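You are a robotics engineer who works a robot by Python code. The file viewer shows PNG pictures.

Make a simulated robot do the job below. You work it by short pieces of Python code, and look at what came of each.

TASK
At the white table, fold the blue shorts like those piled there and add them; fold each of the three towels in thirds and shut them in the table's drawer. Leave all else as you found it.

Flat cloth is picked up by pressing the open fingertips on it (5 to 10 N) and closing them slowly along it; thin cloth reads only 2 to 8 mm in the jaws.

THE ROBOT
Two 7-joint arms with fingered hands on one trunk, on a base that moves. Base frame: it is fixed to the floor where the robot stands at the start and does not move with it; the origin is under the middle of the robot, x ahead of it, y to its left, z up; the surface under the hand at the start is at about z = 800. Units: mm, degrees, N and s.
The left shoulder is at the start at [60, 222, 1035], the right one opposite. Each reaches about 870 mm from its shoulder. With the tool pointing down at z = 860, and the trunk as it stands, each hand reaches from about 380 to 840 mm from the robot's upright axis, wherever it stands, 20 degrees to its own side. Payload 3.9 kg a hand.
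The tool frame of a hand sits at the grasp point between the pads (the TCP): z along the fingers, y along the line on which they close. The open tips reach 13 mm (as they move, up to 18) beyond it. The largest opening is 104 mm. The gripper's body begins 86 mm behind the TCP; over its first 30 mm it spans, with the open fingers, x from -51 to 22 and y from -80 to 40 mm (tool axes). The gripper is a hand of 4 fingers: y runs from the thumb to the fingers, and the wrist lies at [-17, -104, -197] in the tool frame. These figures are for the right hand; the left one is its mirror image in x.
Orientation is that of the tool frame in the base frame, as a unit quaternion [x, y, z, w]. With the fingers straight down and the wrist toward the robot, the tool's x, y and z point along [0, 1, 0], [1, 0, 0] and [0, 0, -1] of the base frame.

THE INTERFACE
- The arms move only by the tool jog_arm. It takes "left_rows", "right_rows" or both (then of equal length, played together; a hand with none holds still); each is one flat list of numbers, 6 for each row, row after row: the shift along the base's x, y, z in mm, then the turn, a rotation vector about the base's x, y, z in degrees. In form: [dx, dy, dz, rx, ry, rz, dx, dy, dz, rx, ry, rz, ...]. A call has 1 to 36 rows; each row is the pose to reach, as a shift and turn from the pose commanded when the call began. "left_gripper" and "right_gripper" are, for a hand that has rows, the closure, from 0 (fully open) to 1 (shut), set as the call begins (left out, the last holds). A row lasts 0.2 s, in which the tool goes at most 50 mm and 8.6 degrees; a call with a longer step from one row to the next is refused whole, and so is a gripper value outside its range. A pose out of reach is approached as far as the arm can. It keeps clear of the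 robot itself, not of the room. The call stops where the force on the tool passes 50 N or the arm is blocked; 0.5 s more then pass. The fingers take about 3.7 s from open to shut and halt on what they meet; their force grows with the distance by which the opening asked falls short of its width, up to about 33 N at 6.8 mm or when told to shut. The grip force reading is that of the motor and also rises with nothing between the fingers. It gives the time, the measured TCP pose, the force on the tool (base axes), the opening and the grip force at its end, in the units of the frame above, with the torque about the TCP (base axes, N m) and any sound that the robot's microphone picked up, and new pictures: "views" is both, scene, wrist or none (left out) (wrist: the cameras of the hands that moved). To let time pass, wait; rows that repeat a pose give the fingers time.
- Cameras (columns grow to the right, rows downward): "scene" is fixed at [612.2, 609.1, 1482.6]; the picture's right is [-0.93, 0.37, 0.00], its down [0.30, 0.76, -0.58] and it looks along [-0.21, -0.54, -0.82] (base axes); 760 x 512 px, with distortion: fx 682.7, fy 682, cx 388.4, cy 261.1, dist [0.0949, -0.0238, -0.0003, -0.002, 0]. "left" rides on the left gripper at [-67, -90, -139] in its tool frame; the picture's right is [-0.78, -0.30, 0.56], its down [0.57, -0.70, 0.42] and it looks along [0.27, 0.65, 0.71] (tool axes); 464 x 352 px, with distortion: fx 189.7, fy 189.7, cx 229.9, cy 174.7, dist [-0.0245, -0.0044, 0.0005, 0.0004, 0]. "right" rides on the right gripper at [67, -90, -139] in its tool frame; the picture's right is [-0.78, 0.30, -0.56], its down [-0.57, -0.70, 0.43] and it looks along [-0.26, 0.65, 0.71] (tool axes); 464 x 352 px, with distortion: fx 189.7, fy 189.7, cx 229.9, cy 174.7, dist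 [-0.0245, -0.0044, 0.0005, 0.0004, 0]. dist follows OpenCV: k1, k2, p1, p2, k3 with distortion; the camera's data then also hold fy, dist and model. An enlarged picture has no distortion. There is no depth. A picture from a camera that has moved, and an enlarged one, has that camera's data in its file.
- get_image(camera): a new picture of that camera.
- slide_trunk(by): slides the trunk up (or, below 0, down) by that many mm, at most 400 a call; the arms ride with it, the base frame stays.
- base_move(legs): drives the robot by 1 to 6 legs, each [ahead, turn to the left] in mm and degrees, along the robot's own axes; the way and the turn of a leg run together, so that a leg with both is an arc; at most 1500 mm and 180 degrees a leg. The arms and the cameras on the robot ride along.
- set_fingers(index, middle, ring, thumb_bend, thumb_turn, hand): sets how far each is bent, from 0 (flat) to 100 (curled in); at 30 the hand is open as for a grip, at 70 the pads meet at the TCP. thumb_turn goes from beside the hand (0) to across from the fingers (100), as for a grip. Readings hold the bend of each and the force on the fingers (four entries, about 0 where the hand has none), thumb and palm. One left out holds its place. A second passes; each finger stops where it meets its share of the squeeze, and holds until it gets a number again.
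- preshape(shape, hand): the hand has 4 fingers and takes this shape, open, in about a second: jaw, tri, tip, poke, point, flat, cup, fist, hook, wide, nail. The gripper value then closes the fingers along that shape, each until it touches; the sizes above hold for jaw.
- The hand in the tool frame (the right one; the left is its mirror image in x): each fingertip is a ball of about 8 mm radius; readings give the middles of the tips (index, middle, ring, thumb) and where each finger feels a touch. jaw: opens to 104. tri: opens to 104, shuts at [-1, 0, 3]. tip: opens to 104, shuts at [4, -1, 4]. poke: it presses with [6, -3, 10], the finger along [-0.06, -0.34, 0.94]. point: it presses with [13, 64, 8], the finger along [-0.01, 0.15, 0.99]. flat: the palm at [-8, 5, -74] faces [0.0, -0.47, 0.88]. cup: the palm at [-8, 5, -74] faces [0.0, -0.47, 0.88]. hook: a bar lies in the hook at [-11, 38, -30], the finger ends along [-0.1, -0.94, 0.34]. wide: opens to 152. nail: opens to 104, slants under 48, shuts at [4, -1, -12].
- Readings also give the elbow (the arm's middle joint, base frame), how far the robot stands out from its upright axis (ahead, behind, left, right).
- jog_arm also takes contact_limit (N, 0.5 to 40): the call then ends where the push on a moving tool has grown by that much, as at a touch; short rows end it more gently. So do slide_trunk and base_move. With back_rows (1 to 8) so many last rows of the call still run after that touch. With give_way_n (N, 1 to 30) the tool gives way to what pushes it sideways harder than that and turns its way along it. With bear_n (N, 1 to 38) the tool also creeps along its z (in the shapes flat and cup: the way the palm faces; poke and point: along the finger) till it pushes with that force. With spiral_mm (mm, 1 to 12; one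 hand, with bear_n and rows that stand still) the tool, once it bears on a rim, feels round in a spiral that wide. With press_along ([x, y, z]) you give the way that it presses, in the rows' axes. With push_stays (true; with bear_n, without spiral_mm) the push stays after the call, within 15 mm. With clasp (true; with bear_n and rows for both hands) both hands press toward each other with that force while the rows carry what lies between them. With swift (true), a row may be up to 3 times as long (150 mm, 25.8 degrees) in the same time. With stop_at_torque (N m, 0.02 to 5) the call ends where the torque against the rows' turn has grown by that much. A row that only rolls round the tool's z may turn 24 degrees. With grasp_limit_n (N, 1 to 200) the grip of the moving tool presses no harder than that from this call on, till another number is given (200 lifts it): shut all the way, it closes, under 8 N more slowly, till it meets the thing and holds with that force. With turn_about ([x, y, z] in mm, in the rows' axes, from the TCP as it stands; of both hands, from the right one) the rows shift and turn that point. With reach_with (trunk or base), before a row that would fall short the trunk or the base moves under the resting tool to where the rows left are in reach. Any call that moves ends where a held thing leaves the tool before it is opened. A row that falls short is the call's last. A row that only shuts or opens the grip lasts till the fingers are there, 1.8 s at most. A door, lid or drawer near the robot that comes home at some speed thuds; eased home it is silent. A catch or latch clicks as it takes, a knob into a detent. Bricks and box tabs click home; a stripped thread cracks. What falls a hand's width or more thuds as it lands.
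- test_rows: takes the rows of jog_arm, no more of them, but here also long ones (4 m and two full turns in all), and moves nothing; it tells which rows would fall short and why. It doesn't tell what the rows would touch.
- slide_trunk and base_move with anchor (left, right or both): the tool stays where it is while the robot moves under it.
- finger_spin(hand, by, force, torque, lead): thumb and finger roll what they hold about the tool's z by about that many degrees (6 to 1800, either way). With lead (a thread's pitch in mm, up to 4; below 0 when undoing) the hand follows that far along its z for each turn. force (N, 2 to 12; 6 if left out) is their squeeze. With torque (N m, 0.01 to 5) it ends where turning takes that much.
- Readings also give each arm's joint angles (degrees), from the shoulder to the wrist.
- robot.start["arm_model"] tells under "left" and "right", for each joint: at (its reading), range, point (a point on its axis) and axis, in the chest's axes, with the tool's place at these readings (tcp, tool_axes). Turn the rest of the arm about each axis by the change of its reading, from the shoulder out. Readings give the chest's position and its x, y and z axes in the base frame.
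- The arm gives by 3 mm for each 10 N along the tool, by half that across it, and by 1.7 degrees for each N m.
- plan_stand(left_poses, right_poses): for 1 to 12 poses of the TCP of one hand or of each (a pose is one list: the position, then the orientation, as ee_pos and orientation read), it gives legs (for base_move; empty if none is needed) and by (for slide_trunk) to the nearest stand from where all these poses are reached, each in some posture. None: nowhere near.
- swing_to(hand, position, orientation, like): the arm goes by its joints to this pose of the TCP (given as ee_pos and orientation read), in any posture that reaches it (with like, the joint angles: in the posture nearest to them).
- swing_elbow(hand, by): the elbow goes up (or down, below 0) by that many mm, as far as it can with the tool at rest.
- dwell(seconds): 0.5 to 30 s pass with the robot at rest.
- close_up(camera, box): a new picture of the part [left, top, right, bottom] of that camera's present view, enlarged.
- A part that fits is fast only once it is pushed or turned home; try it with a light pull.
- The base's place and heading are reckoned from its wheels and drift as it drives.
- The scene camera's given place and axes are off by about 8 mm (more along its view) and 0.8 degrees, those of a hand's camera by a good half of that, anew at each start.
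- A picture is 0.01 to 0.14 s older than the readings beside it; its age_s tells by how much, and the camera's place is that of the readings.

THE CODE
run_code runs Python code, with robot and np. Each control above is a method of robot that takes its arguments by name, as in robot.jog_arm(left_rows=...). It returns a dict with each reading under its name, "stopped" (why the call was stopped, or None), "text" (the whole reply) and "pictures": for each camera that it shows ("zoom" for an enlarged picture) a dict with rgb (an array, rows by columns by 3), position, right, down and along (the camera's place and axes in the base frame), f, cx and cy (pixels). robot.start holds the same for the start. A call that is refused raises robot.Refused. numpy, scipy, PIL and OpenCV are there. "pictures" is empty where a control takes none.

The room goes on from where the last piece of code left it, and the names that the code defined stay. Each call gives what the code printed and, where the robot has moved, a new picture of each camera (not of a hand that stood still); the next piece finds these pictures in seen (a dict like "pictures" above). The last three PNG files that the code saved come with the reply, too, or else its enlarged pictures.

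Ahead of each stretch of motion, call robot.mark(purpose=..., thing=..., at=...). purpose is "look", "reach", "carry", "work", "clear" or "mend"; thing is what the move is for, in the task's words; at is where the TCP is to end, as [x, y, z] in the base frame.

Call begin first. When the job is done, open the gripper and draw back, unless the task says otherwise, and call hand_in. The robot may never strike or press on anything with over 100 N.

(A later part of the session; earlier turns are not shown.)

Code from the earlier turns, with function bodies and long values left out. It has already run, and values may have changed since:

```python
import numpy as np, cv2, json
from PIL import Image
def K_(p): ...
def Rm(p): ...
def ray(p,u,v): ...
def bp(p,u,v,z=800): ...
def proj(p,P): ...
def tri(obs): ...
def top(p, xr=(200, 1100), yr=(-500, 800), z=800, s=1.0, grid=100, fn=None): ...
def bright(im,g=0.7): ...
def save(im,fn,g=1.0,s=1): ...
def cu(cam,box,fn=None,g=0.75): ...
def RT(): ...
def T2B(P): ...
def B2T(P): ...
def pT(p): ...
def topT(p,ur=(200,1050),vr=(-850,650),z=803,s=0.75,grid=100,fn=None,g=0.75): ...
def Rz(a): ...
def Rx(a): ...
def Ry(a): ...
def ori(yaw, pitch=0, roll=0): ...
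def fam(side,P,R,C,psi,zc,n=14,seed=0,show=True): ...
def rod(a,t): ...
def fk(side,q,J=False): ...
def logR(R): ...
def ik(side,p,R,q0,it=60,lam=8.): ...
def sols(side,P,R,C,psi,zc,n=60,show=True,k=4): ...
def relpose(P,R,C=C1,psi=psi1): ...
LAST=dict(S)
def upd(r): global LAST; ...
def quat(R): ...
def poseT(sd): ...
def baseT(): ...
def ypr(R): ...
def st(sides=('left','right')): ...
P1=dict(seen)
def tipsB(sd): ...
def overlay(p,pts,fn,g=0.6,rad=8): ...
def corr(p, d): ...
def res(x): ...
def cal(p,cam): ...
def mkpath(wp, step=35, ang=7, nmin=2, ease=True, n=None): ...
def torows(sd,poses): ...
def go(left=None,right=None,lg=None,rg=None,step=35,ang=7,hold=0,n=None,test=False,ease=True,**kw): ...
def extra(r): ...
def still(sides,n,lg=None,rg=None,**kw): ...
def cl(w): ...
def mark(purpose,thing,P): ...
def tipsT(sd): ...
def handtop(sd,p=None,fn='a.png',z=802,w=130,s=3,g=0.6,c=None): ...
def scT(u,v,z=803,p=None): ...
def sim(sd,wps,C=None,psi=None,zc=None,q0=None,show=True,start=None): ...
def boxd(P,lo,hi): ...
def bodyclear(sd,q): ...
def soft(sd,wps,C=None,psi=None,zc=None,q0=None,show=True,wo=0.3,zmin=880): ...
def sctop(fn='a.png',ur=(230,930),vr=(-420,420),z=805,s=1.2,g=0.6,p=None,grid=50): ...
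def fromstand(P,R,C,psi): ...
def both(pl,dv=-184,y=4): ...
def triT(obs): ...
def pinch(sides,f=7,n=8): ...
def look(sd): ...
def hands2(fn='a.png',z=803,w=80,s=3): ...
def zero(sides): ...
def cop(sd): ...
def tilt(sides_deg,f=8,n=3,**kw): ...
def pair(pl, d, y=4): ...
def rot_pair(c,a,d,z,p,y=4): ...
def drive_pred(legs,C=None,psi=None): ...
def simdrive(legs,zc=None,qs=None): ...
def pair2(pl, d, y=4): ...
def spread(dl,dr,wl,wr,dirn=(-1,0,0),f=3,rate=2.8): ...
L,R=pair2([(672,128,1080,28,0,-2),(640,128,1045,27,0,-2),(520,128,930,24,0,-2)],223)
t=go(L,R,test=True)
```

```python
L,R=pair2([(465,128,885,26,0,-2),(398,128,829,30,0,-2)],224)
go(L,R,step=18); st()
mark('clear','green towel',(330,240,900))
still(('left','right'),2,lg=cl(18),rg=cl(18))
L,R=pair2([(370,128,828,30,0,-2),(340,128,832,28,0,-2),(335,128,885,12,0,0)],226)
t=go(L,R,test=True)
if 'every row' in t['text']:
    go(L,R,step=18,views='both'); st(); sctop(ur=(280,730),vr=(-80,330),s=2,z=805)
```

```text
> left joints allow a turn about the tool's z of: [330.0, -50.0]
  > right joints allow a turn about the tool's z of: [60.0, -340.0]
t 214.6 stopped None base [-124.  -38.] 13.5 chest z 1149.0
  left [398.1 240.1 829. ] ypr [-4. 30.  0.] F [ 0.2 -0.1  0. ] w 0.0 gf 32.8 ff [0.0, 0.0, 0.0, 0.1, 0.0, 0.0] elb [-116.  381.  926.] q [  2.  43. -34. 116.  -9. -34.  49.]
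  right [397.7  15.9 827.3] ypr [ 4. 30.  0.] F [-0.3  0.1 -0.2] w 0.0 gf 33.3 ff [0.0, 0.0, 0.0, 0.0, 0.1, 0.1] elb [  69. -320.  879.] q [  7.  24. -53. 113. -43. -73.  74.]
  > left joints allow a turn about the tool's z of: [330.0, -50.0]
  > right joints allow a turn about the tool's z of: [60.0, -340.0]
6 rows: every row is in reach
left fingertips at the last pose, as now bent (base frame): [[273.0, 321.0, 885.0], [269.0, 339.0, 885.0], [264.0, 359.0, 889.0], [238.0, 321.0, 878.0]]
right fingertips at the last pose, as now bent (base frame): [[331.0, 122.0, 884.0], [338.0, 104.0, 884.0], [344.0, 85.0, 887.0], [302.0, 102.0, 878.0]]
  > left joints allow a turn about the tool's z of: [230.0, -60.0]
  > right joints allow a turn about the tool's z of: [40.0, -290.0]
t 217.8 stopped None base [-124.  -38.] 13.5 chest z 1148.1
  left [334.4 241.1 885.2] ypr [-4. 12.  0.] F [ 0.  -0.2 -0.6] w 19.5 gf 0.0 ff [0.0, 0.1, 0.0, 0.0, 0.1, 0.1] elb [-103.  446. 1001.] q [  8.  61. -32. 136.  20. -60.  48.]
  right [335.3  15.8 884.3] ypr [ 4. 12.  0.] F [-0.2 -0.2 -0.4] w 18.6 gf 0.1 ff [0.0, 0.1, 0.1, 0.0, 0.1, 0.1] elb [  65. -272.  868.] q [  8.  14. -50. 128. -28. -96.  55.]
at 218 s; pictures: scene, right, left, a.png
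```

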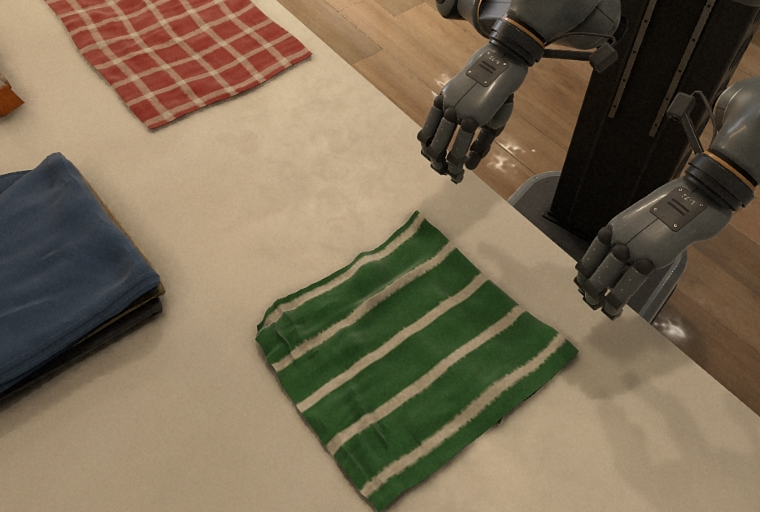

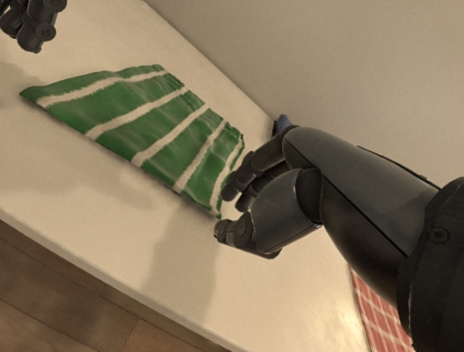

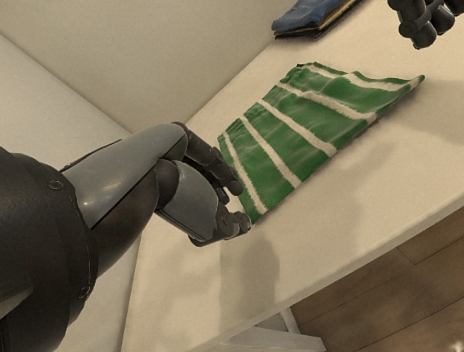

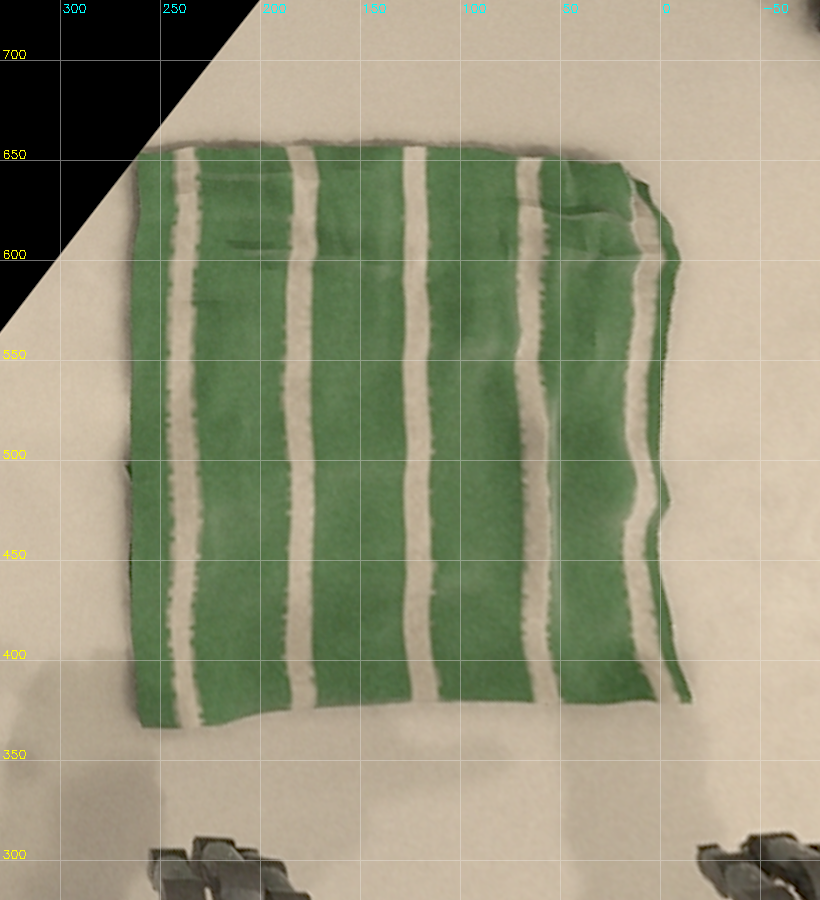

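```python
P8=dict(seen)
za=cu('left',(200,170,464,352),'a.png',0.45); zb=cu('right',(0,190,280,352),'b.png',0.45)
print(B2T(cal(za,'left')['position']),B2T(cal(zb,'right')['position']))
```

```text
[ 210.7  187.7 1004.4] [ 213.6   73.4 1001.1]
at 218 s; pictures: a.png, b.png
```

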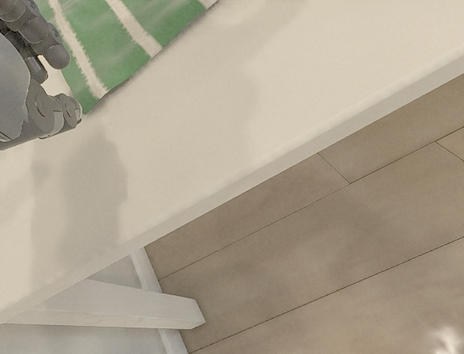

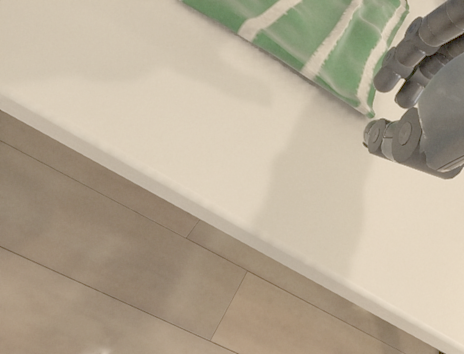

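```python
mark('reach','red towel',(565,-502,815))
r=upd(robot.base_move(legs=[[0,-50]])); extra(r); st()
```

```text
t 220.6 stopped None base [-121.  -42.] -36.8 chest z 1148.1
  left [ 385.1 -211.8  885.1] ypr [-54.  12.  -0.] F [ 0.  -0.2  0. ] w 19.5 gf 0.0 ff [0.0, 0.0, 0.1, 0.0, 0.1, 0.0] elb [ 261.  255. 1001.] q [  9.  61. -32. 136.  21. -60.  47.]
  right [ 211.5 -356.6  885.1] ypr [-46.  12.  -0.] F [-0.2 -0.2 -0.6] w 18.6 gf 0.1 ff [0.1, 0.0, 0.0, 0.1, 0.1, 0.0] elb [-182. -333.  868.] q [  8.  14. -50. 128. -29. -96.  55.]
at 221 s; pictures: scene, right, left
```

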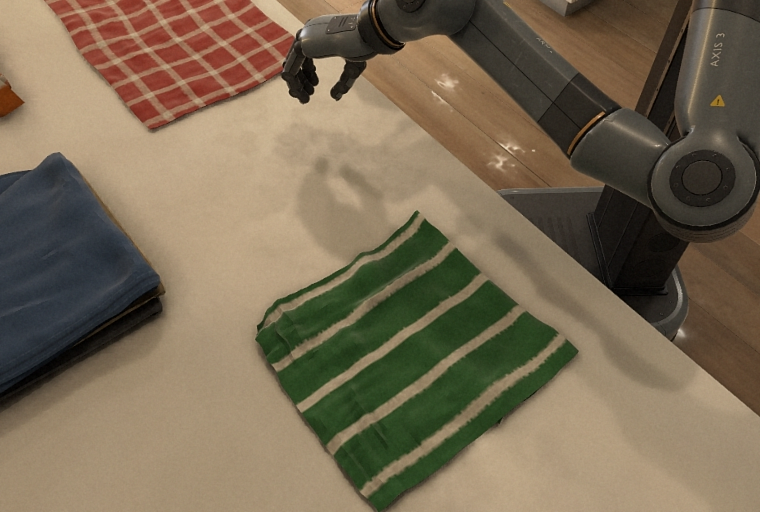

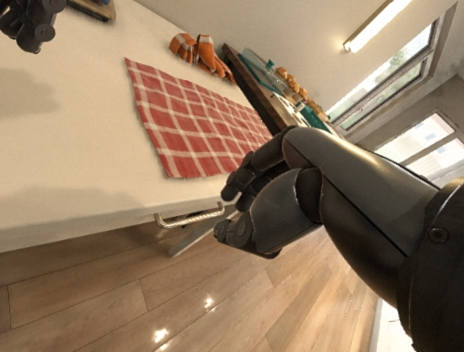

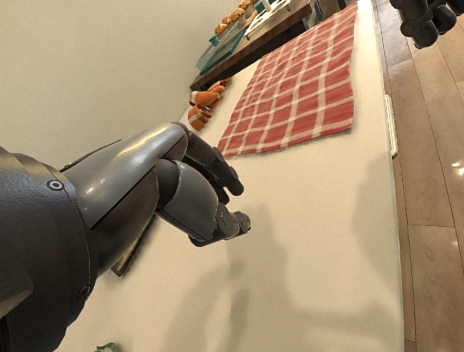

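```python
P9=dict(seen)
za=cu('right',(0,160,260,300),'a.png',0.55); zb=cu('right',(140,185,240,245),'b.png',0.6); zc=cu('left',(340,70,440,240),'c.png',0.6)
print(B2T(cal(za,'right')['position']),B2T(cal(zc,'left')['position']))
```

```text
[ 177.8 -225.9 1001.6] [ 265.9 -150.9 1005. ]
at 221 s; pictures: a.png, b.png, c.png
```

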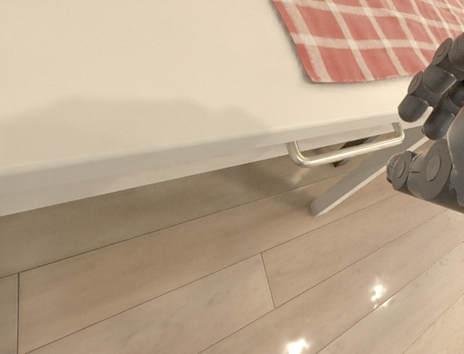

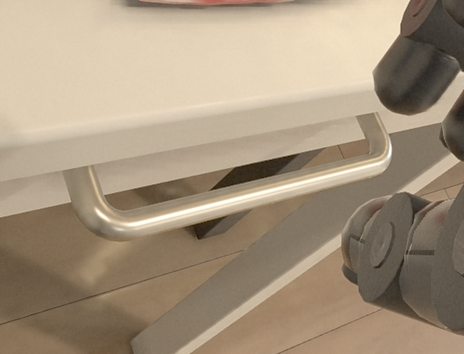

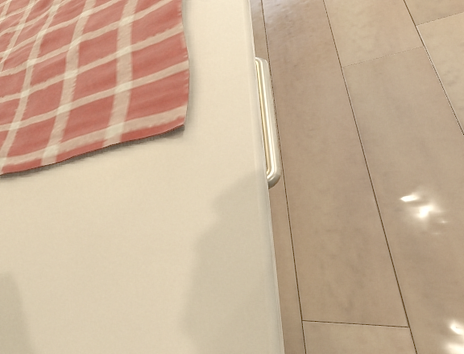

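```python
print('bar L',triT([('right',zb,122,229),('left',zc,274,176)]),'bar R',triT([('right',zb,381,160),('left',zc,262,64)]))
print('red corner',triT([('right',za,311,81),('left',zc,184,124)]),scT(311,56))
def front(p,u,vr=(-850,0),zr=(550,850),s=1.2,fn='a.png',g=0.6):
    p=pT(p); vs=np.arange(vr[1],vr[0],-1/s); zs=np.arange(zr[1],zr[0],-1/s); Z,V=np.meshgrid(zs,vs,indexing='ij')
    uv=np.nan_to_num(proj(p,np.stack([np.full(Z.size,u),V.ravel(),Z.ravel()],1)),nan=-100).astype(np.float32)
    im=bright(cv2.remap(np.ascontiguousarray(p['rgb']),uv[:,0].reshape(Z.shape),uv[:,1].reshape(Z.shape),cv2.INTER_CUBIC),g).copy()
    for z in range(int(np.ceil(zr[0]/50)*50),zr[1],50): r=int((zr[1]-z)*s); cv2.line(im,(0,r),(15,r),(255,255,0),1); cv2.putText(im,str(z),(16,r+4),0,0.4,(255,255,0),1)
    for v in range(int(np.ceil(vr[0]/50)*50),vr[1],50): c=int((vr[1]-v)*s); cv2.line(im,(c,0),(c,15),(0,0,255),1); cv2.putText(im,str(v),(c-12,26),0,0.35,(0,0,255),1)
    Image.fromarray(im).save(fn)
front(cal(P9['right'],'right'),300,fn='a.png'); front(cal(za,'right'),275,fn='b.png')
zd=cu('right',(0,200,120,290),'c.png',0.6)
```

```text
bar L (array([ 268., -389.,  712.]), array([0.6, 0.6])) bar R (array([ 267., -517.,  718.]), array([1.2, 1.2]))
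red corner (array([ 306., -363.,  807.]), array([1.5, 1.5])) [ 309.  -365.3  803. ]
at 221 s; pictures: a.png, b.png, c.png
```

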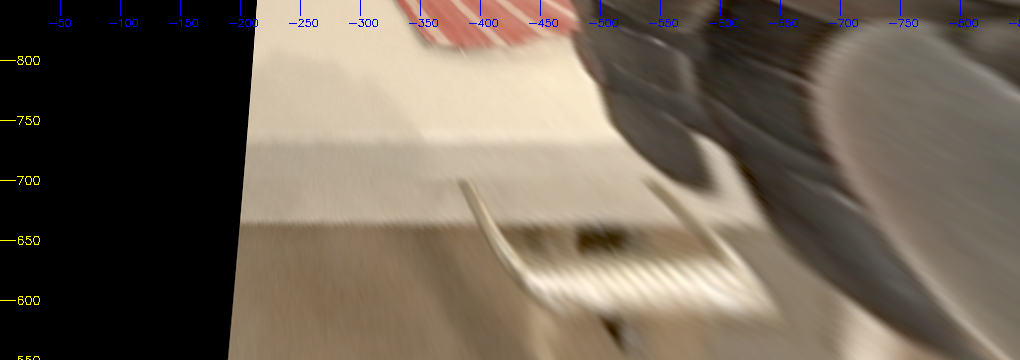

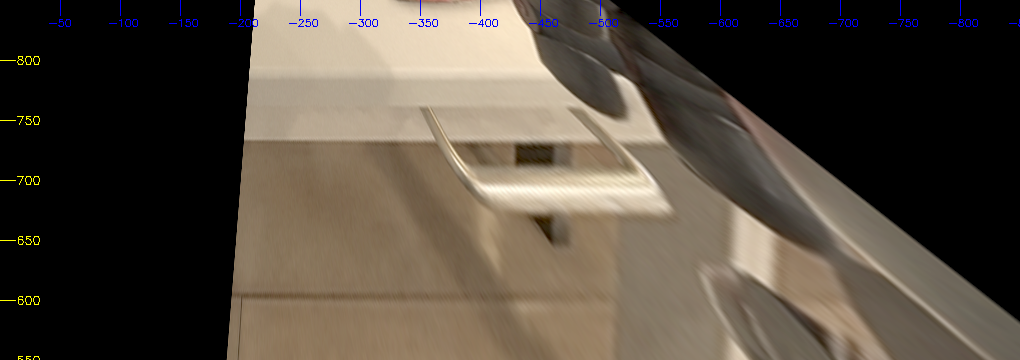

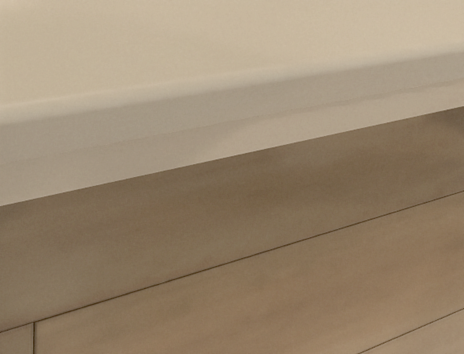

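```python
r=upd(robot.base_move(legs=[[150,-5]])); extra(r)
r=upd(robot.slide_trunk(by=130,anchor='both')); extra(r); st()
L=[((545,-460,875),ori(-80,4)),((568,-508,835),ori(-90))]
R=[((322,-500,865),ori(-70,4)),((329,-508,835),ori(-88))]
sim('left',L); sim('right',R); t=go(L,R,test=True)
pl,pr=look('left'),look('right')
im1=bright(top(pT(cal(pl,'left')),(250,900),(-850,-300),803,1.1,50),0.7); im2=bright(top(pT(cal(pr,'right')),(250,900),(-850,-300),803,1.1,50),0.7)
Image.fromarray(np.hstack([im1,im2])).save('a.png')
```

```text
t 225.0 stopped None base [ -10. -131.] -42.3 chest z 1278.4
  left [ 480.6 -351.5  884.5] ypr [-59.  12.  -0.] F [-0.2 -0.2 -0.1] w 19.5 gf 0.1 ff [0.0, 0.1, 0.1, 0.1, 0.0, 0.0] elb [ 356.  121. 1081.] q [  2.  51. -40. 119.   4. -44.  48.]
  right [ 294.9 -479.9  884.9] ypr [-51.  12.   0.] F [ 0.1 -0.   0.1] w 18.6 gf 0.1 ff [0.0, 0.1, 0.1, 0.0, 0.0, 0.0] elb [-146. -415.  999.] q [  0.  20. -54. 113. -34. -77.  69.]
left [ 545. -460.  875.] [-80.   4.  -0.] [ 39.  48. -57.  92.  50. -39.  15.] err 0 0 elb [ 450.   -9. 1134.] wr(rob) [ 549.  215. -215.]
left [ 568. -508.  835.] [-90.  -0.   0.] [ 51.  35. -63.  65.  74. -38. -15.] err 0 0 elb [ 445. -100. 1145.] wr(rob) [ 623.  198. -247.]
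right [ 322. -500.  865.] [-70.   4.   0.] [  7.   7. -47.  99. -31. -88.  75.] err 0 0 elb [ -74. -387.  993.] wr(rob) [ 382.  -10. -225.]
right [ 329. -508.  835.] [-88.  -0.   0.] [ 10.  -2. -42.  86. -32. -94.  88.] err 0 0 elb [ -33. -368.  998.] wr(rob) [ 419.   12. -247.]
8 rows: every row is in reach
left fingertips at the last pose, as now bent (base frame): [[684.0, -348.0, 831.0], [703.0, -343.0, 831.0], [722.0, -337.0, 835.0], [682.0, -312.0, 832.0]]
right fingertips at the last pose, as now bent (base frame): [[470.0, -410.0, 831.0], [452.0, -416.0, 831.0], [433.0, -422.0, 834.0], [452.0, -379.0, 832.0]]
at 225 s; pictures: scene, right, left, a.png
```

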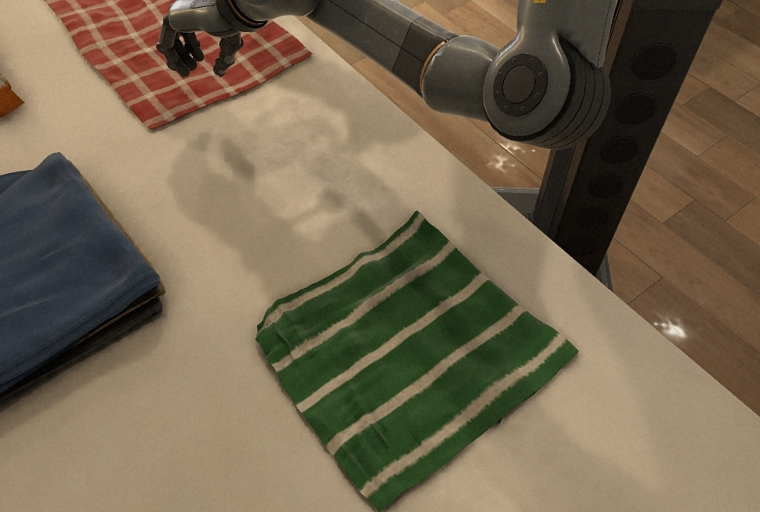

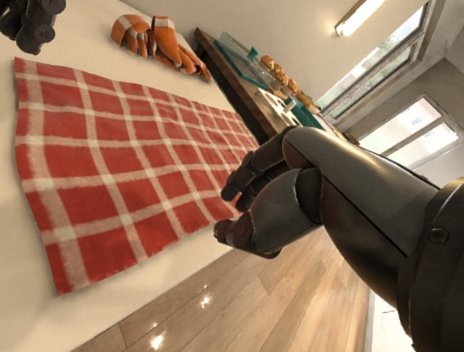

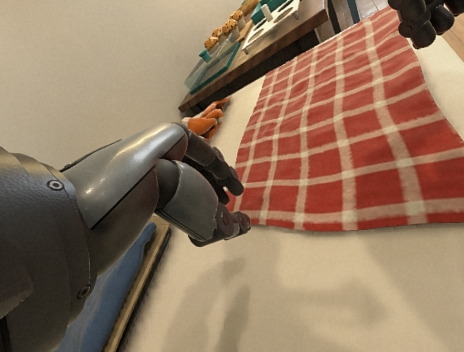

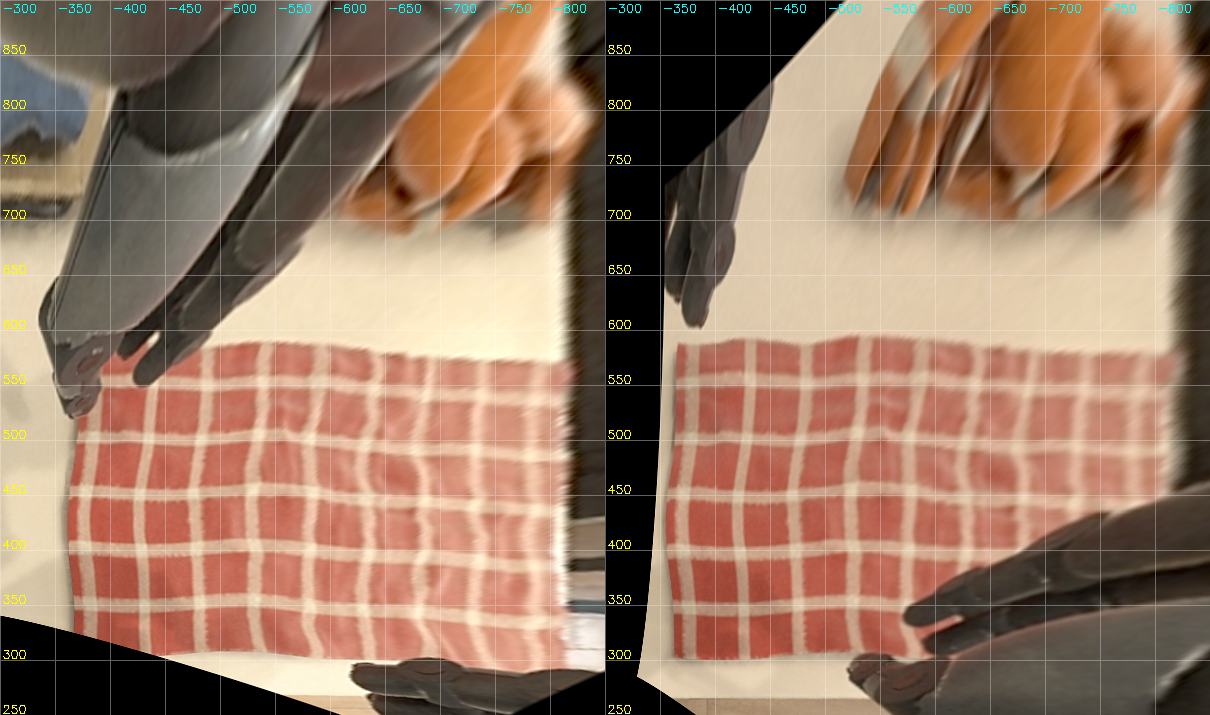

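```python
L=[((545,-465,875),ori(-80,4)),((566,-520,832),ori(-90))]
R=[((322,-505,865),ori(-70,4)),((329,-519,832),ori(-89))]
go(L,R,lg=cl(60),rg=cl(60),step=26,ang=5,views='both'); st(); zero(('left','right'))
hands2('a.png',z=803,w=90,s=2.6)
```

```text
> left joints allow a turn about the tool's z of: [20.0, -40.0]
  > right joints allow a turn about the tool's z of: [20.0, -290.0]
t 227.6 stopped None base [ -10. -131.] -42.3 chest z 1278.4
  left [ 565.7 -520.5  832.6] ypr [-90.  -0.   0.] F [-0.  -0.1 -0.2] w 59.2 gf 0.0 ff [0.1, 0.1, 0.0, 0.1, 0.1, 0.1] elb [ 436. -114. 1139.] q [ 51.  31. -61.  62.  73. -39. -16.]
  right [ 328.9 -519.   832.5] ypr [-89.  -0.  -0.] F [-0.1 -0.1 -0.1] w 59.8 gf 0.0 ff [0.0, 0.1, 0.1, 0.0, 0.1, 0.0] elb [ -34. -414. 1005.] q [ 16.   5. -48.  87. -22. -97.  95.]
at 228 s; pictures: scene, right, left, a.png
```

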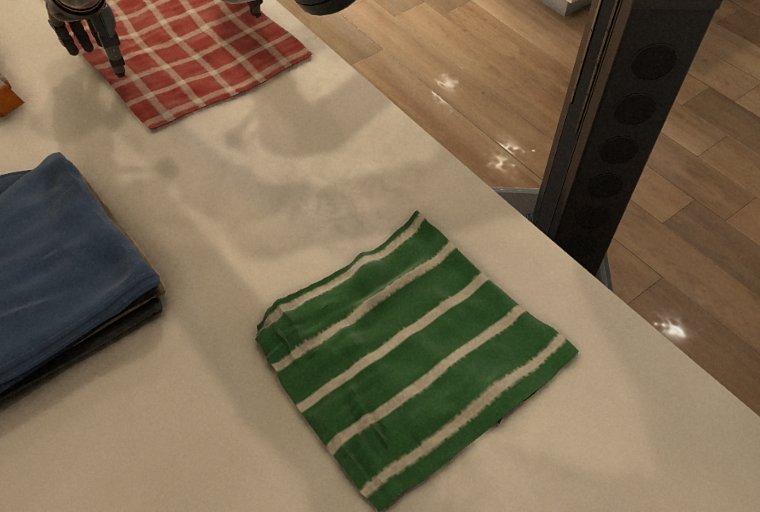

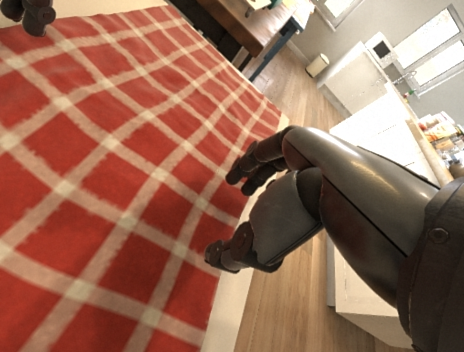

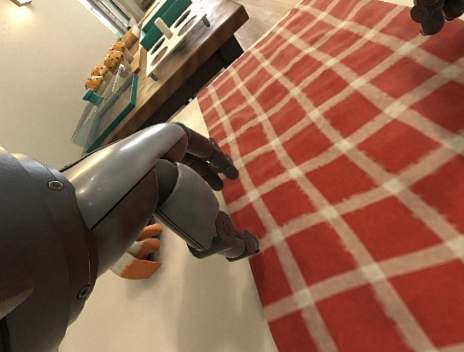

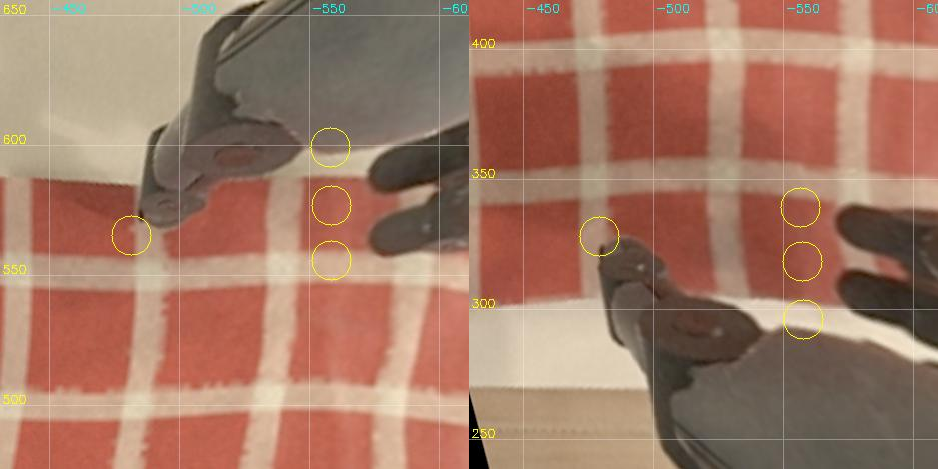

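```python
go([((564,-529,817),ori(-90))],[((329,-519,816),ori(-90))],step=10,contact_limit=5)
mark('work','red towel',(420,-125,830))
still(('left','right'),4,bear_n=8); st(); print(cop('left'),cop('right'))
still(('left','right'),9,lg=1,rg=1,bear_n=8); st(); print(LAST['left_fingertips'],LAST['right_fingertips'])
W=[rot_pair((447,-523),-92,236,840,0,2),rot_pair((452,-505),-86,239,900,4,2)]
go([w[0] for w in W],[w[1] for w in W],step=12,views='both'); st()
```

```text
> left joints allow a turn about the tool's z of: [10.0, -40.0]
  > right joints allow a turn about the tool's z of: [20.0, -290.0]
  > left joints allow a turn about the tool's z of: [10.0, 0.0]
  > right joints allow a turn about the tool's z of: [20.0, -280.0]
t 230.1 stopped None base [ -10. -131.] -42.3 chest z 1278.6
  left [ 564.6 -529.1  814.9] ypr [-90.   0.   0.] F [0.2 1.3 7.5] w 59.2 gf 0.0 ff [0.0, 0.1, 0.0, 0.0, 0.0, 0.0] elb [ 424. -134. 1134.] q [ 52.  27. -61.  54.  75. -38. -21.]
  right [ 328.8 -519.1  812.5] ypr [-90.   0.   0.] F [-0.4 -1.3  9. ] w 59.8 gf 0.1 ff [0.1, 0.1, 0.0, 0.0, 0.0, 0.0] elb [ -34. -410. 1004.] q [ 16.   5. -48.  83. -22. -94.  98.]
(array([ 6., 13.]), array([ 0.2, -1.4, -7.7])) (array([-11.,  14.]), array([-0.2,  1.3, -9.1]))
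  > left joints allow a turn about the tool's z of: [10.0, 0.0]
  > right joints allow a turn about the tool's z of: [20.0, -280.0]
t 235.0 stopped None base [ -10. -131.] -42.3 chest z 1278.5
  left [ 563.1 -528.8  815.2] ypr [-90.   0.  -0.] F [-2.1  1.8  7.8] w 0.0 gf 33.1 ff [0.0, 0.0, 0.1, 0.0, 0.1, 0.0] elb [ 424. -134. 1134.] q [ 52.  27. -61.  55.  75. -38. -21.]
  right [ 329.9 -517.8  813.4] ypr [-90.  -0.   0.] F [2.2 1.4 7.4] w 0.0 gf 33.4 ff [0.0, 0.0, 0.0, 0.1, 0.1, 0.1] elb [ -34. -410. 1004.] q [ 15.   5. -48.  83. -22. -94.  98.]
[[-7.0, 3.2, 3.8], [10.3, 3.2, 4.2], [29.3, 1.4, 0.1], [-0.3, -10.0, 2.4]] [[6.7, 4.8, 4.9], [-10.5, 5.4, 3.8], [-28.7, 0.7, 0.7], [-0.9, -10.5, 3.5]]
  > left joints allow a turn about the tool's z of: [50.0, -50.0]
  > right joints allow a turn about the tool's z of: [20.0, -290.0]
t 237.5 stopped None base [ -10. -131.] -42.3 chest z 1278.5
  left [ 568.8 -497.5  894.1] ypr [-88.   4.  -0.] F [-6.7 -0.6 -0.3] w 0.0 gf 32.7 ff [0.0, 0.0, 0.0, 0.0, 0.1, 0.0] elb [ 456.  -56. 1149.] q [ 47.  43. -56.  80.  68. -41.  -7.]
  right [ 333.5 -514.7  894.6] ypr [-84.   4.  -0.] F [ 6.6  0.8 -0.5] w 0.0 gf 33.0 ff [0.0, 0.1, 0.0, 0.0, 0.0, 0.0] elb [ -31. -419. 1006.] q [  17.    6.  -48.   95.  -25. -103.   88.]
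at 237 s; pictures: scene, right, left
```

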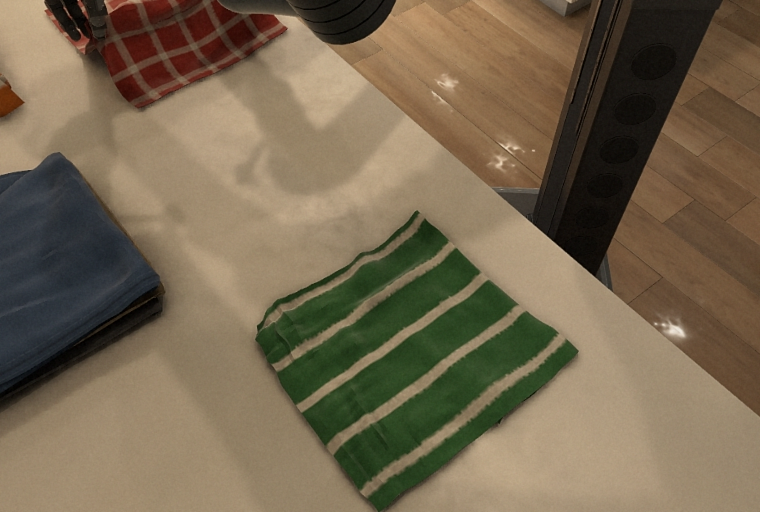

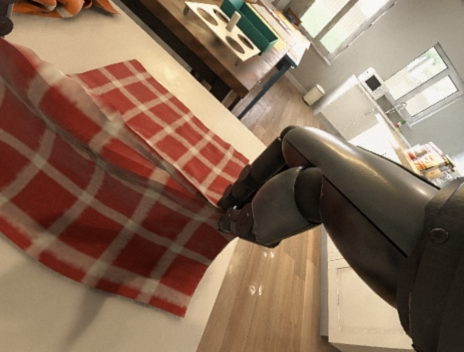

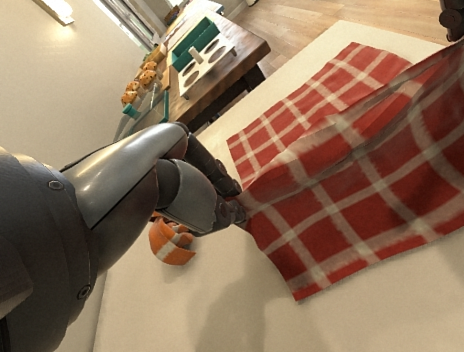

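```python
W=[rot_pair((453,-503),-84,229,915,6,2),rot_pair((460,-495),-68,228,1020,16,3),rot_pair((470,-500),-48,228,1118,22,4)]
L=[w[0] for w in W]; R=[w[1] for w in W]
t=go(L,R,test=True)
if 'every row' in t['text']:
    go(L,R,step=28,ang=6); st()
    r=upd(robot.base_move(legs=[[-70,28]])); extra(r); st()
```

```text
9 rows: every row is in reach
left fingertips at the last pose, as now bent (base frame): [[653.0, -258.0, 1115.0], [664.0, -243.0, 1116.0], [672.0, -227.0, 1119.0], [648.0, -246.0, 1112.0]]
right fingertips at the last pose, as now bent (base frame): [[538.0, -443.0, 1115.0], [529.0, -459.0, 1116.0], [516.0, -472.0, 1118.0], [521.0, -444.0, 1111.0]]
  > left joints allow a turn about the tool's z of: [230.0, -70.0]
  > right joints allow a turn about the tool's z of: [60.0, -260.0]
t 240.3 stopped None base [ -10. -131.] -42.3 chest z 1278.3
  left [ 557.3 -423.2 1119.6] ypr [-52.  22.  -0.] F [-3.3 -2.7 -0.3] w 0.0 gf 33.2 ff [0.0, 0.0, 0.1, 0.0, 0.1, 0.0] elb [ 451.   57. 1161.] q [ 30.  60. -34. 125.  22. -62.  55.]
  right [ 383.9 -575.4 1118.8] ypr [-44.  22.  -0.] F [ 3.1  2.8 -0.3] w 0.0 gf 32.9 ff [0.1, 0.0, 0.0, 0.0, 0.1, 0.0] elb [ -26. -525. 1059.] q [ 31.  23. -38. 120.  -8. -90.  52.]
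t 242.7 stopped None base [-71. -99.] -14.1 chest z 1278.3
  left [ 566.3  -88.4 1119.3] ypr [-24.  22.  -0.] F [-1.4 -4.1 -0.7] w 0.0 gf 33.1 ff [0.1, 0.1, 0.1, 0.0, 0.0, 0.0] elb [ 246.  285. 1161.] q [ 30.  60. -34. 125.  23. -62.  55.]
  right [ 486.  -304.7 1118.8] ypr [-15.  22.  -0.] F [ 1.7  4.6 -0.3] w 0.0 gf 33.1 ff [0.0, 0.0, 0.1, 0.0, 0.1, 0.1] elb [  99. -454. 1059.] q [ 31.  23. -38. 120.  -8. -89.  52.]
at 243 s; pictures: scene, right, left
```

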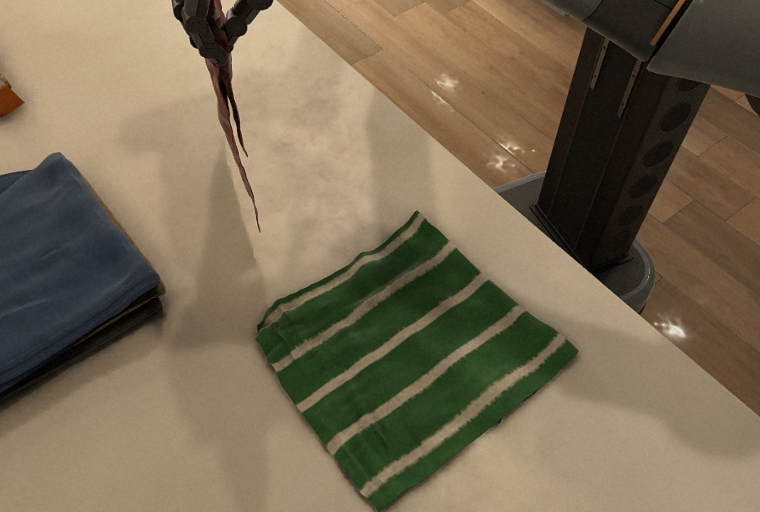

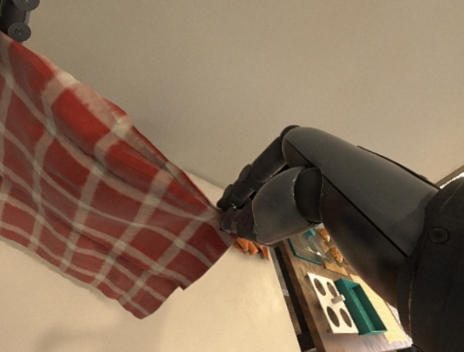

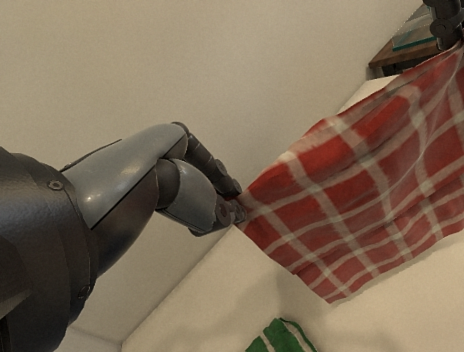

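```python
print(triT([('scene',seen['scene'],259,232),('left',seen['left'],330,303)]))
L,R=pair2([(600,-192,1118,25,0,0),(655,-192,1095,28,0,0),(650,-192,1070,28,0,0),(615,-192,1040,27,0,0),(500,-192,932,24,0,0),(440,-192,882,26,0,0),(378,-192,829,30,0,0)],225)
L[0]=(L[0][0]+[15,0,0],ori(-12,25)); R[0]=(R[0][0]-[15,0,0],ori(-4,25))
t=go(L,R,test=True)
if 'every row' in t['text']:
    go(L,R,step=22,views='both'); st(); sctop(ur=(280,730),vr=(-420,30),s=2,z=804)
```

```text
(array([577., -79., 849.]), array([2.8, 2.8]))
18 rows: every row is in reach
left fingertips at the last pose, as now bent (base frame): [[392.0, 23.0, 828.0], [387.0, 41.0, 827.0], [379.0, 57.0, 829.0], [379.0, 29.0, 822.0]]
right fingertips at the last pose, as now bent (base frame): [[451.0, -178.0, 827.0], [457.0, -195.0, 828.0], [458.0, -214.0, 829.0], [442.0, -191.0, 822.0]]
  > left joints allow a turn about the tool's z of: [140.0, -100.0]
  > right joints allow a turn about the tool's z of: [20.0, -280.0]
t 250.8 stopped None base [-71. -99.] -14.1 chest z 1278.3
  left [376.7 -79.4 829.2] ypr [-4. 30. -0.] F [-0.  -0.8 -0.3] w 0.0 gf 32.9 ff [0.0, 0.1, 0.1, 0.1, 0.0, 0.0] elb [  99.  267. 1046.] q [ -1.  42. -65. 107. -56. -68. 106.]
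  right [ 377.8 -303.9  829.4] ypr [ 4. 30. -0.] F [-0.   0.6 -0.3] w 0.0 gf 33.3 ff [0.0, 0.0, 0.0, 0.1, 0.0, 0.0] elb [-145. -385. 1005.] q [-18.  18. -33. 102. -41. -16.  50.]
at 251 s; pictures: scene, right, left, a.png
```

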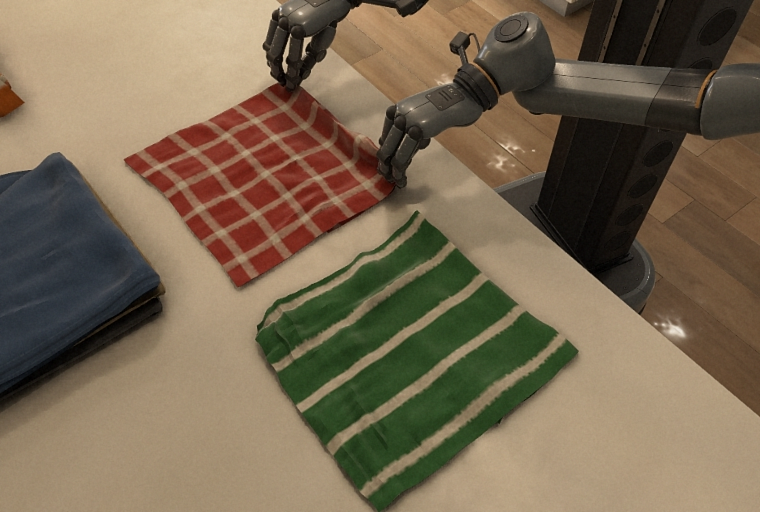

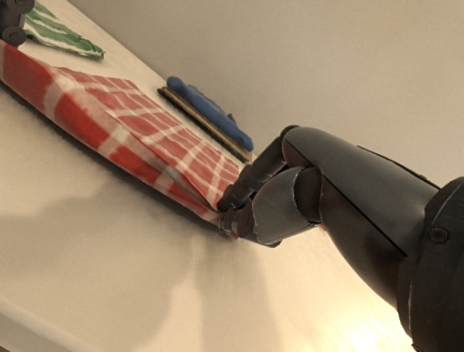

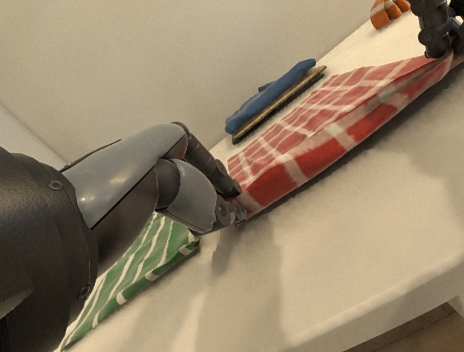

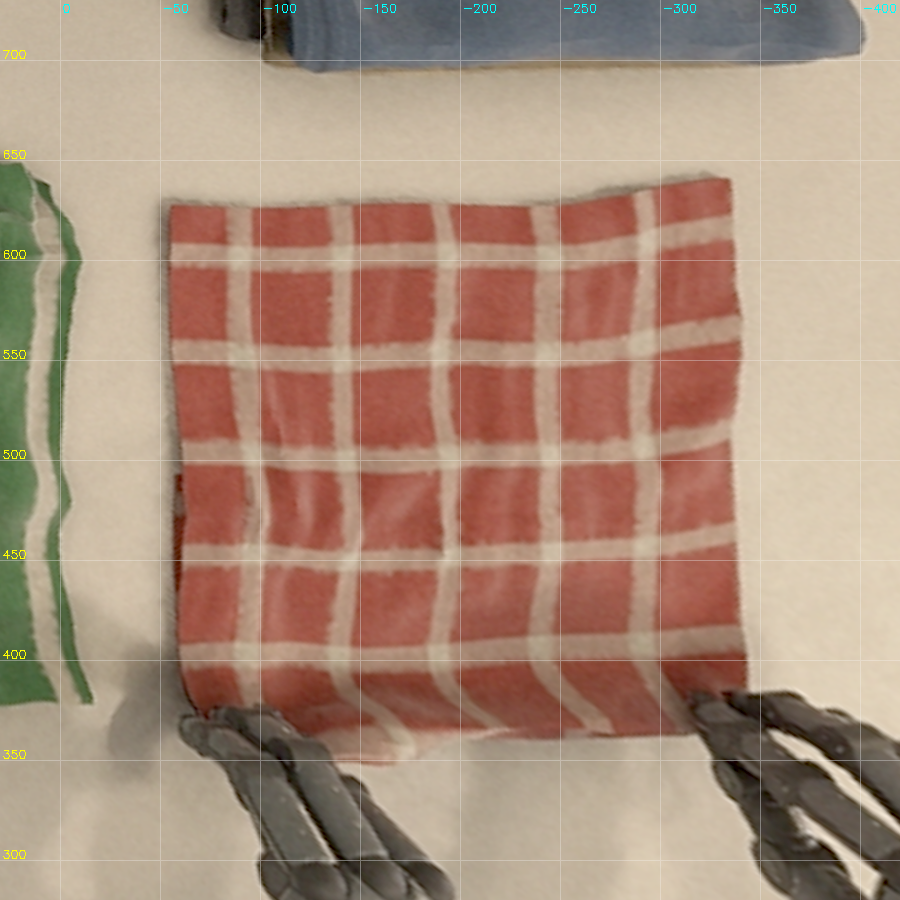

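```python
mark('clear','red towel',(320,-80,900))
still(('left','right'),2,lg=cl(18),rg=cl(18))
L,R=pair2([(350,-192,826,29,0,0),(318,-192,826,26,0,0),(325,-200,885,10,0,0)],226)
t=go(L,R,test=True)
if 'every row' in t['text']:
    go(L,R,step=18,views='both'); st(); sctop(ur=(280,730),vr=(-420,30),s=2,z=805)
```

```text
> left joints allow a turn about the tool's z of: [140.0, -100.0]
  > right joints allow a turn about the tool's z of: [20.0, -280.0]
6 rows: every row is in reach
left fingertips at the last pose, as now bent (base frame): [[356.0, 3.0, 884.0], [352.0, 21.0, 884.0], [347.0, 41.0, 887.0], [320.0, 3.0, 878.0]]
right fingertips at the last pose, as now bent (base frame): [[413.0, -197.0, 884.0], [420.0, -215.0, 884.0], [426.0, -234.0, 887.0], [383.0, -216.0, 879.0]]
  > left joints allow a turn about the tool's z of: [340.0, -70.0]
  > right joints allow a turn about the tool's z of: [50.0, -300.0]
t 254.8 stopped None base [-71. -99.] -14.1 chest z 1278.8
  left [326.3 -88.  883.6] ypr [-4. 10.  0.] F [ 0.  -0.2  0. ] w 20.2 gf 0.2 ff [0.0, 0.0, 0.0, 0.1, 0.1, 0.1] elb [  89.  267. 1044.] q [ -4.  41. -62. 129. -31. -81.  81.]
  right [ 324.8 -312.6  884.5] ypr [ 4. 10. -0.] F [-0.5  0.1 -0.1] w 19.2 gf 0.0 ff [0.0, 0.0, 0.0, 0.0, 0.1, 0.0] elb [-121. -493. 1044.] q [ -9.  40. -43. 128.  -8. -54.  42.]
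at 255 s; pictures: scene, right, left, a.png
```

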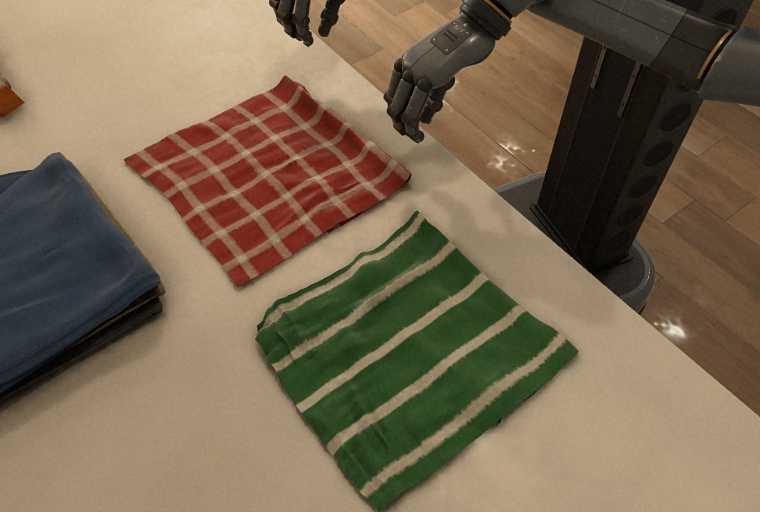

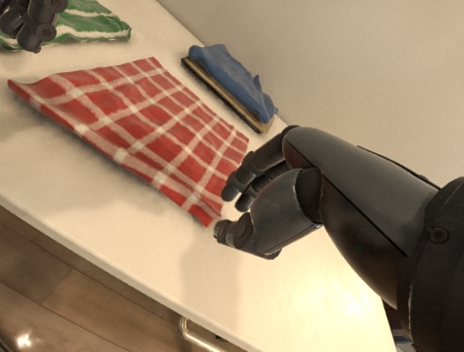

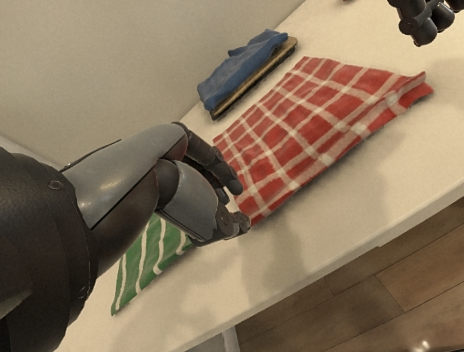

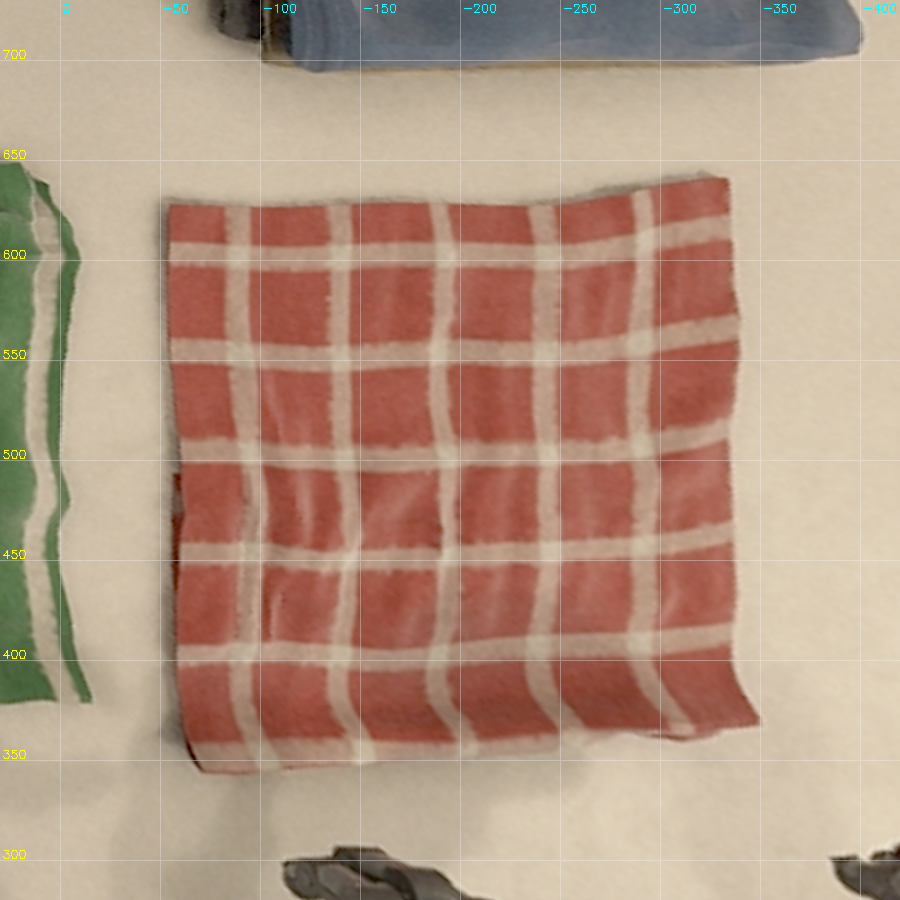

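```python
def bpu(p,u,v,U):
    p=pT(p); r=ray(p,u,v); o=p['position']; return o+r*(U-o[0])/r[0]
print('drawer left end',[bpu(cal(seen['left'],'left'),381,247,U).round() for U in (300,310)])
print('white thing',[scT(*q,0).round() for q in [(566,15),(583,8),(545,3)]])
za=cu('scene',(500,0,620,50),'a.png',0.6)
def floormap(p,cam,z=0): return bright(top(pT(cal(p,cam)),(-1500,1100),(-2400,200),z,0.25,500),0.7)
Image.fromarray(np.hstack([floormap(P9['right'],'right'),floormap(P1['scene'],'scene')])).save('b.png')
```

```text
drawer left end [array([ 300., -183.,  665.]), array([ 310., -188.,  629.])]
white thing [array([-1068.,  -899.,     0.]), array([-1144.,  -889.,     0.]), array([-1060.,  -996.,     0.])]
at 255 s; pictures: a.png, b.png
```

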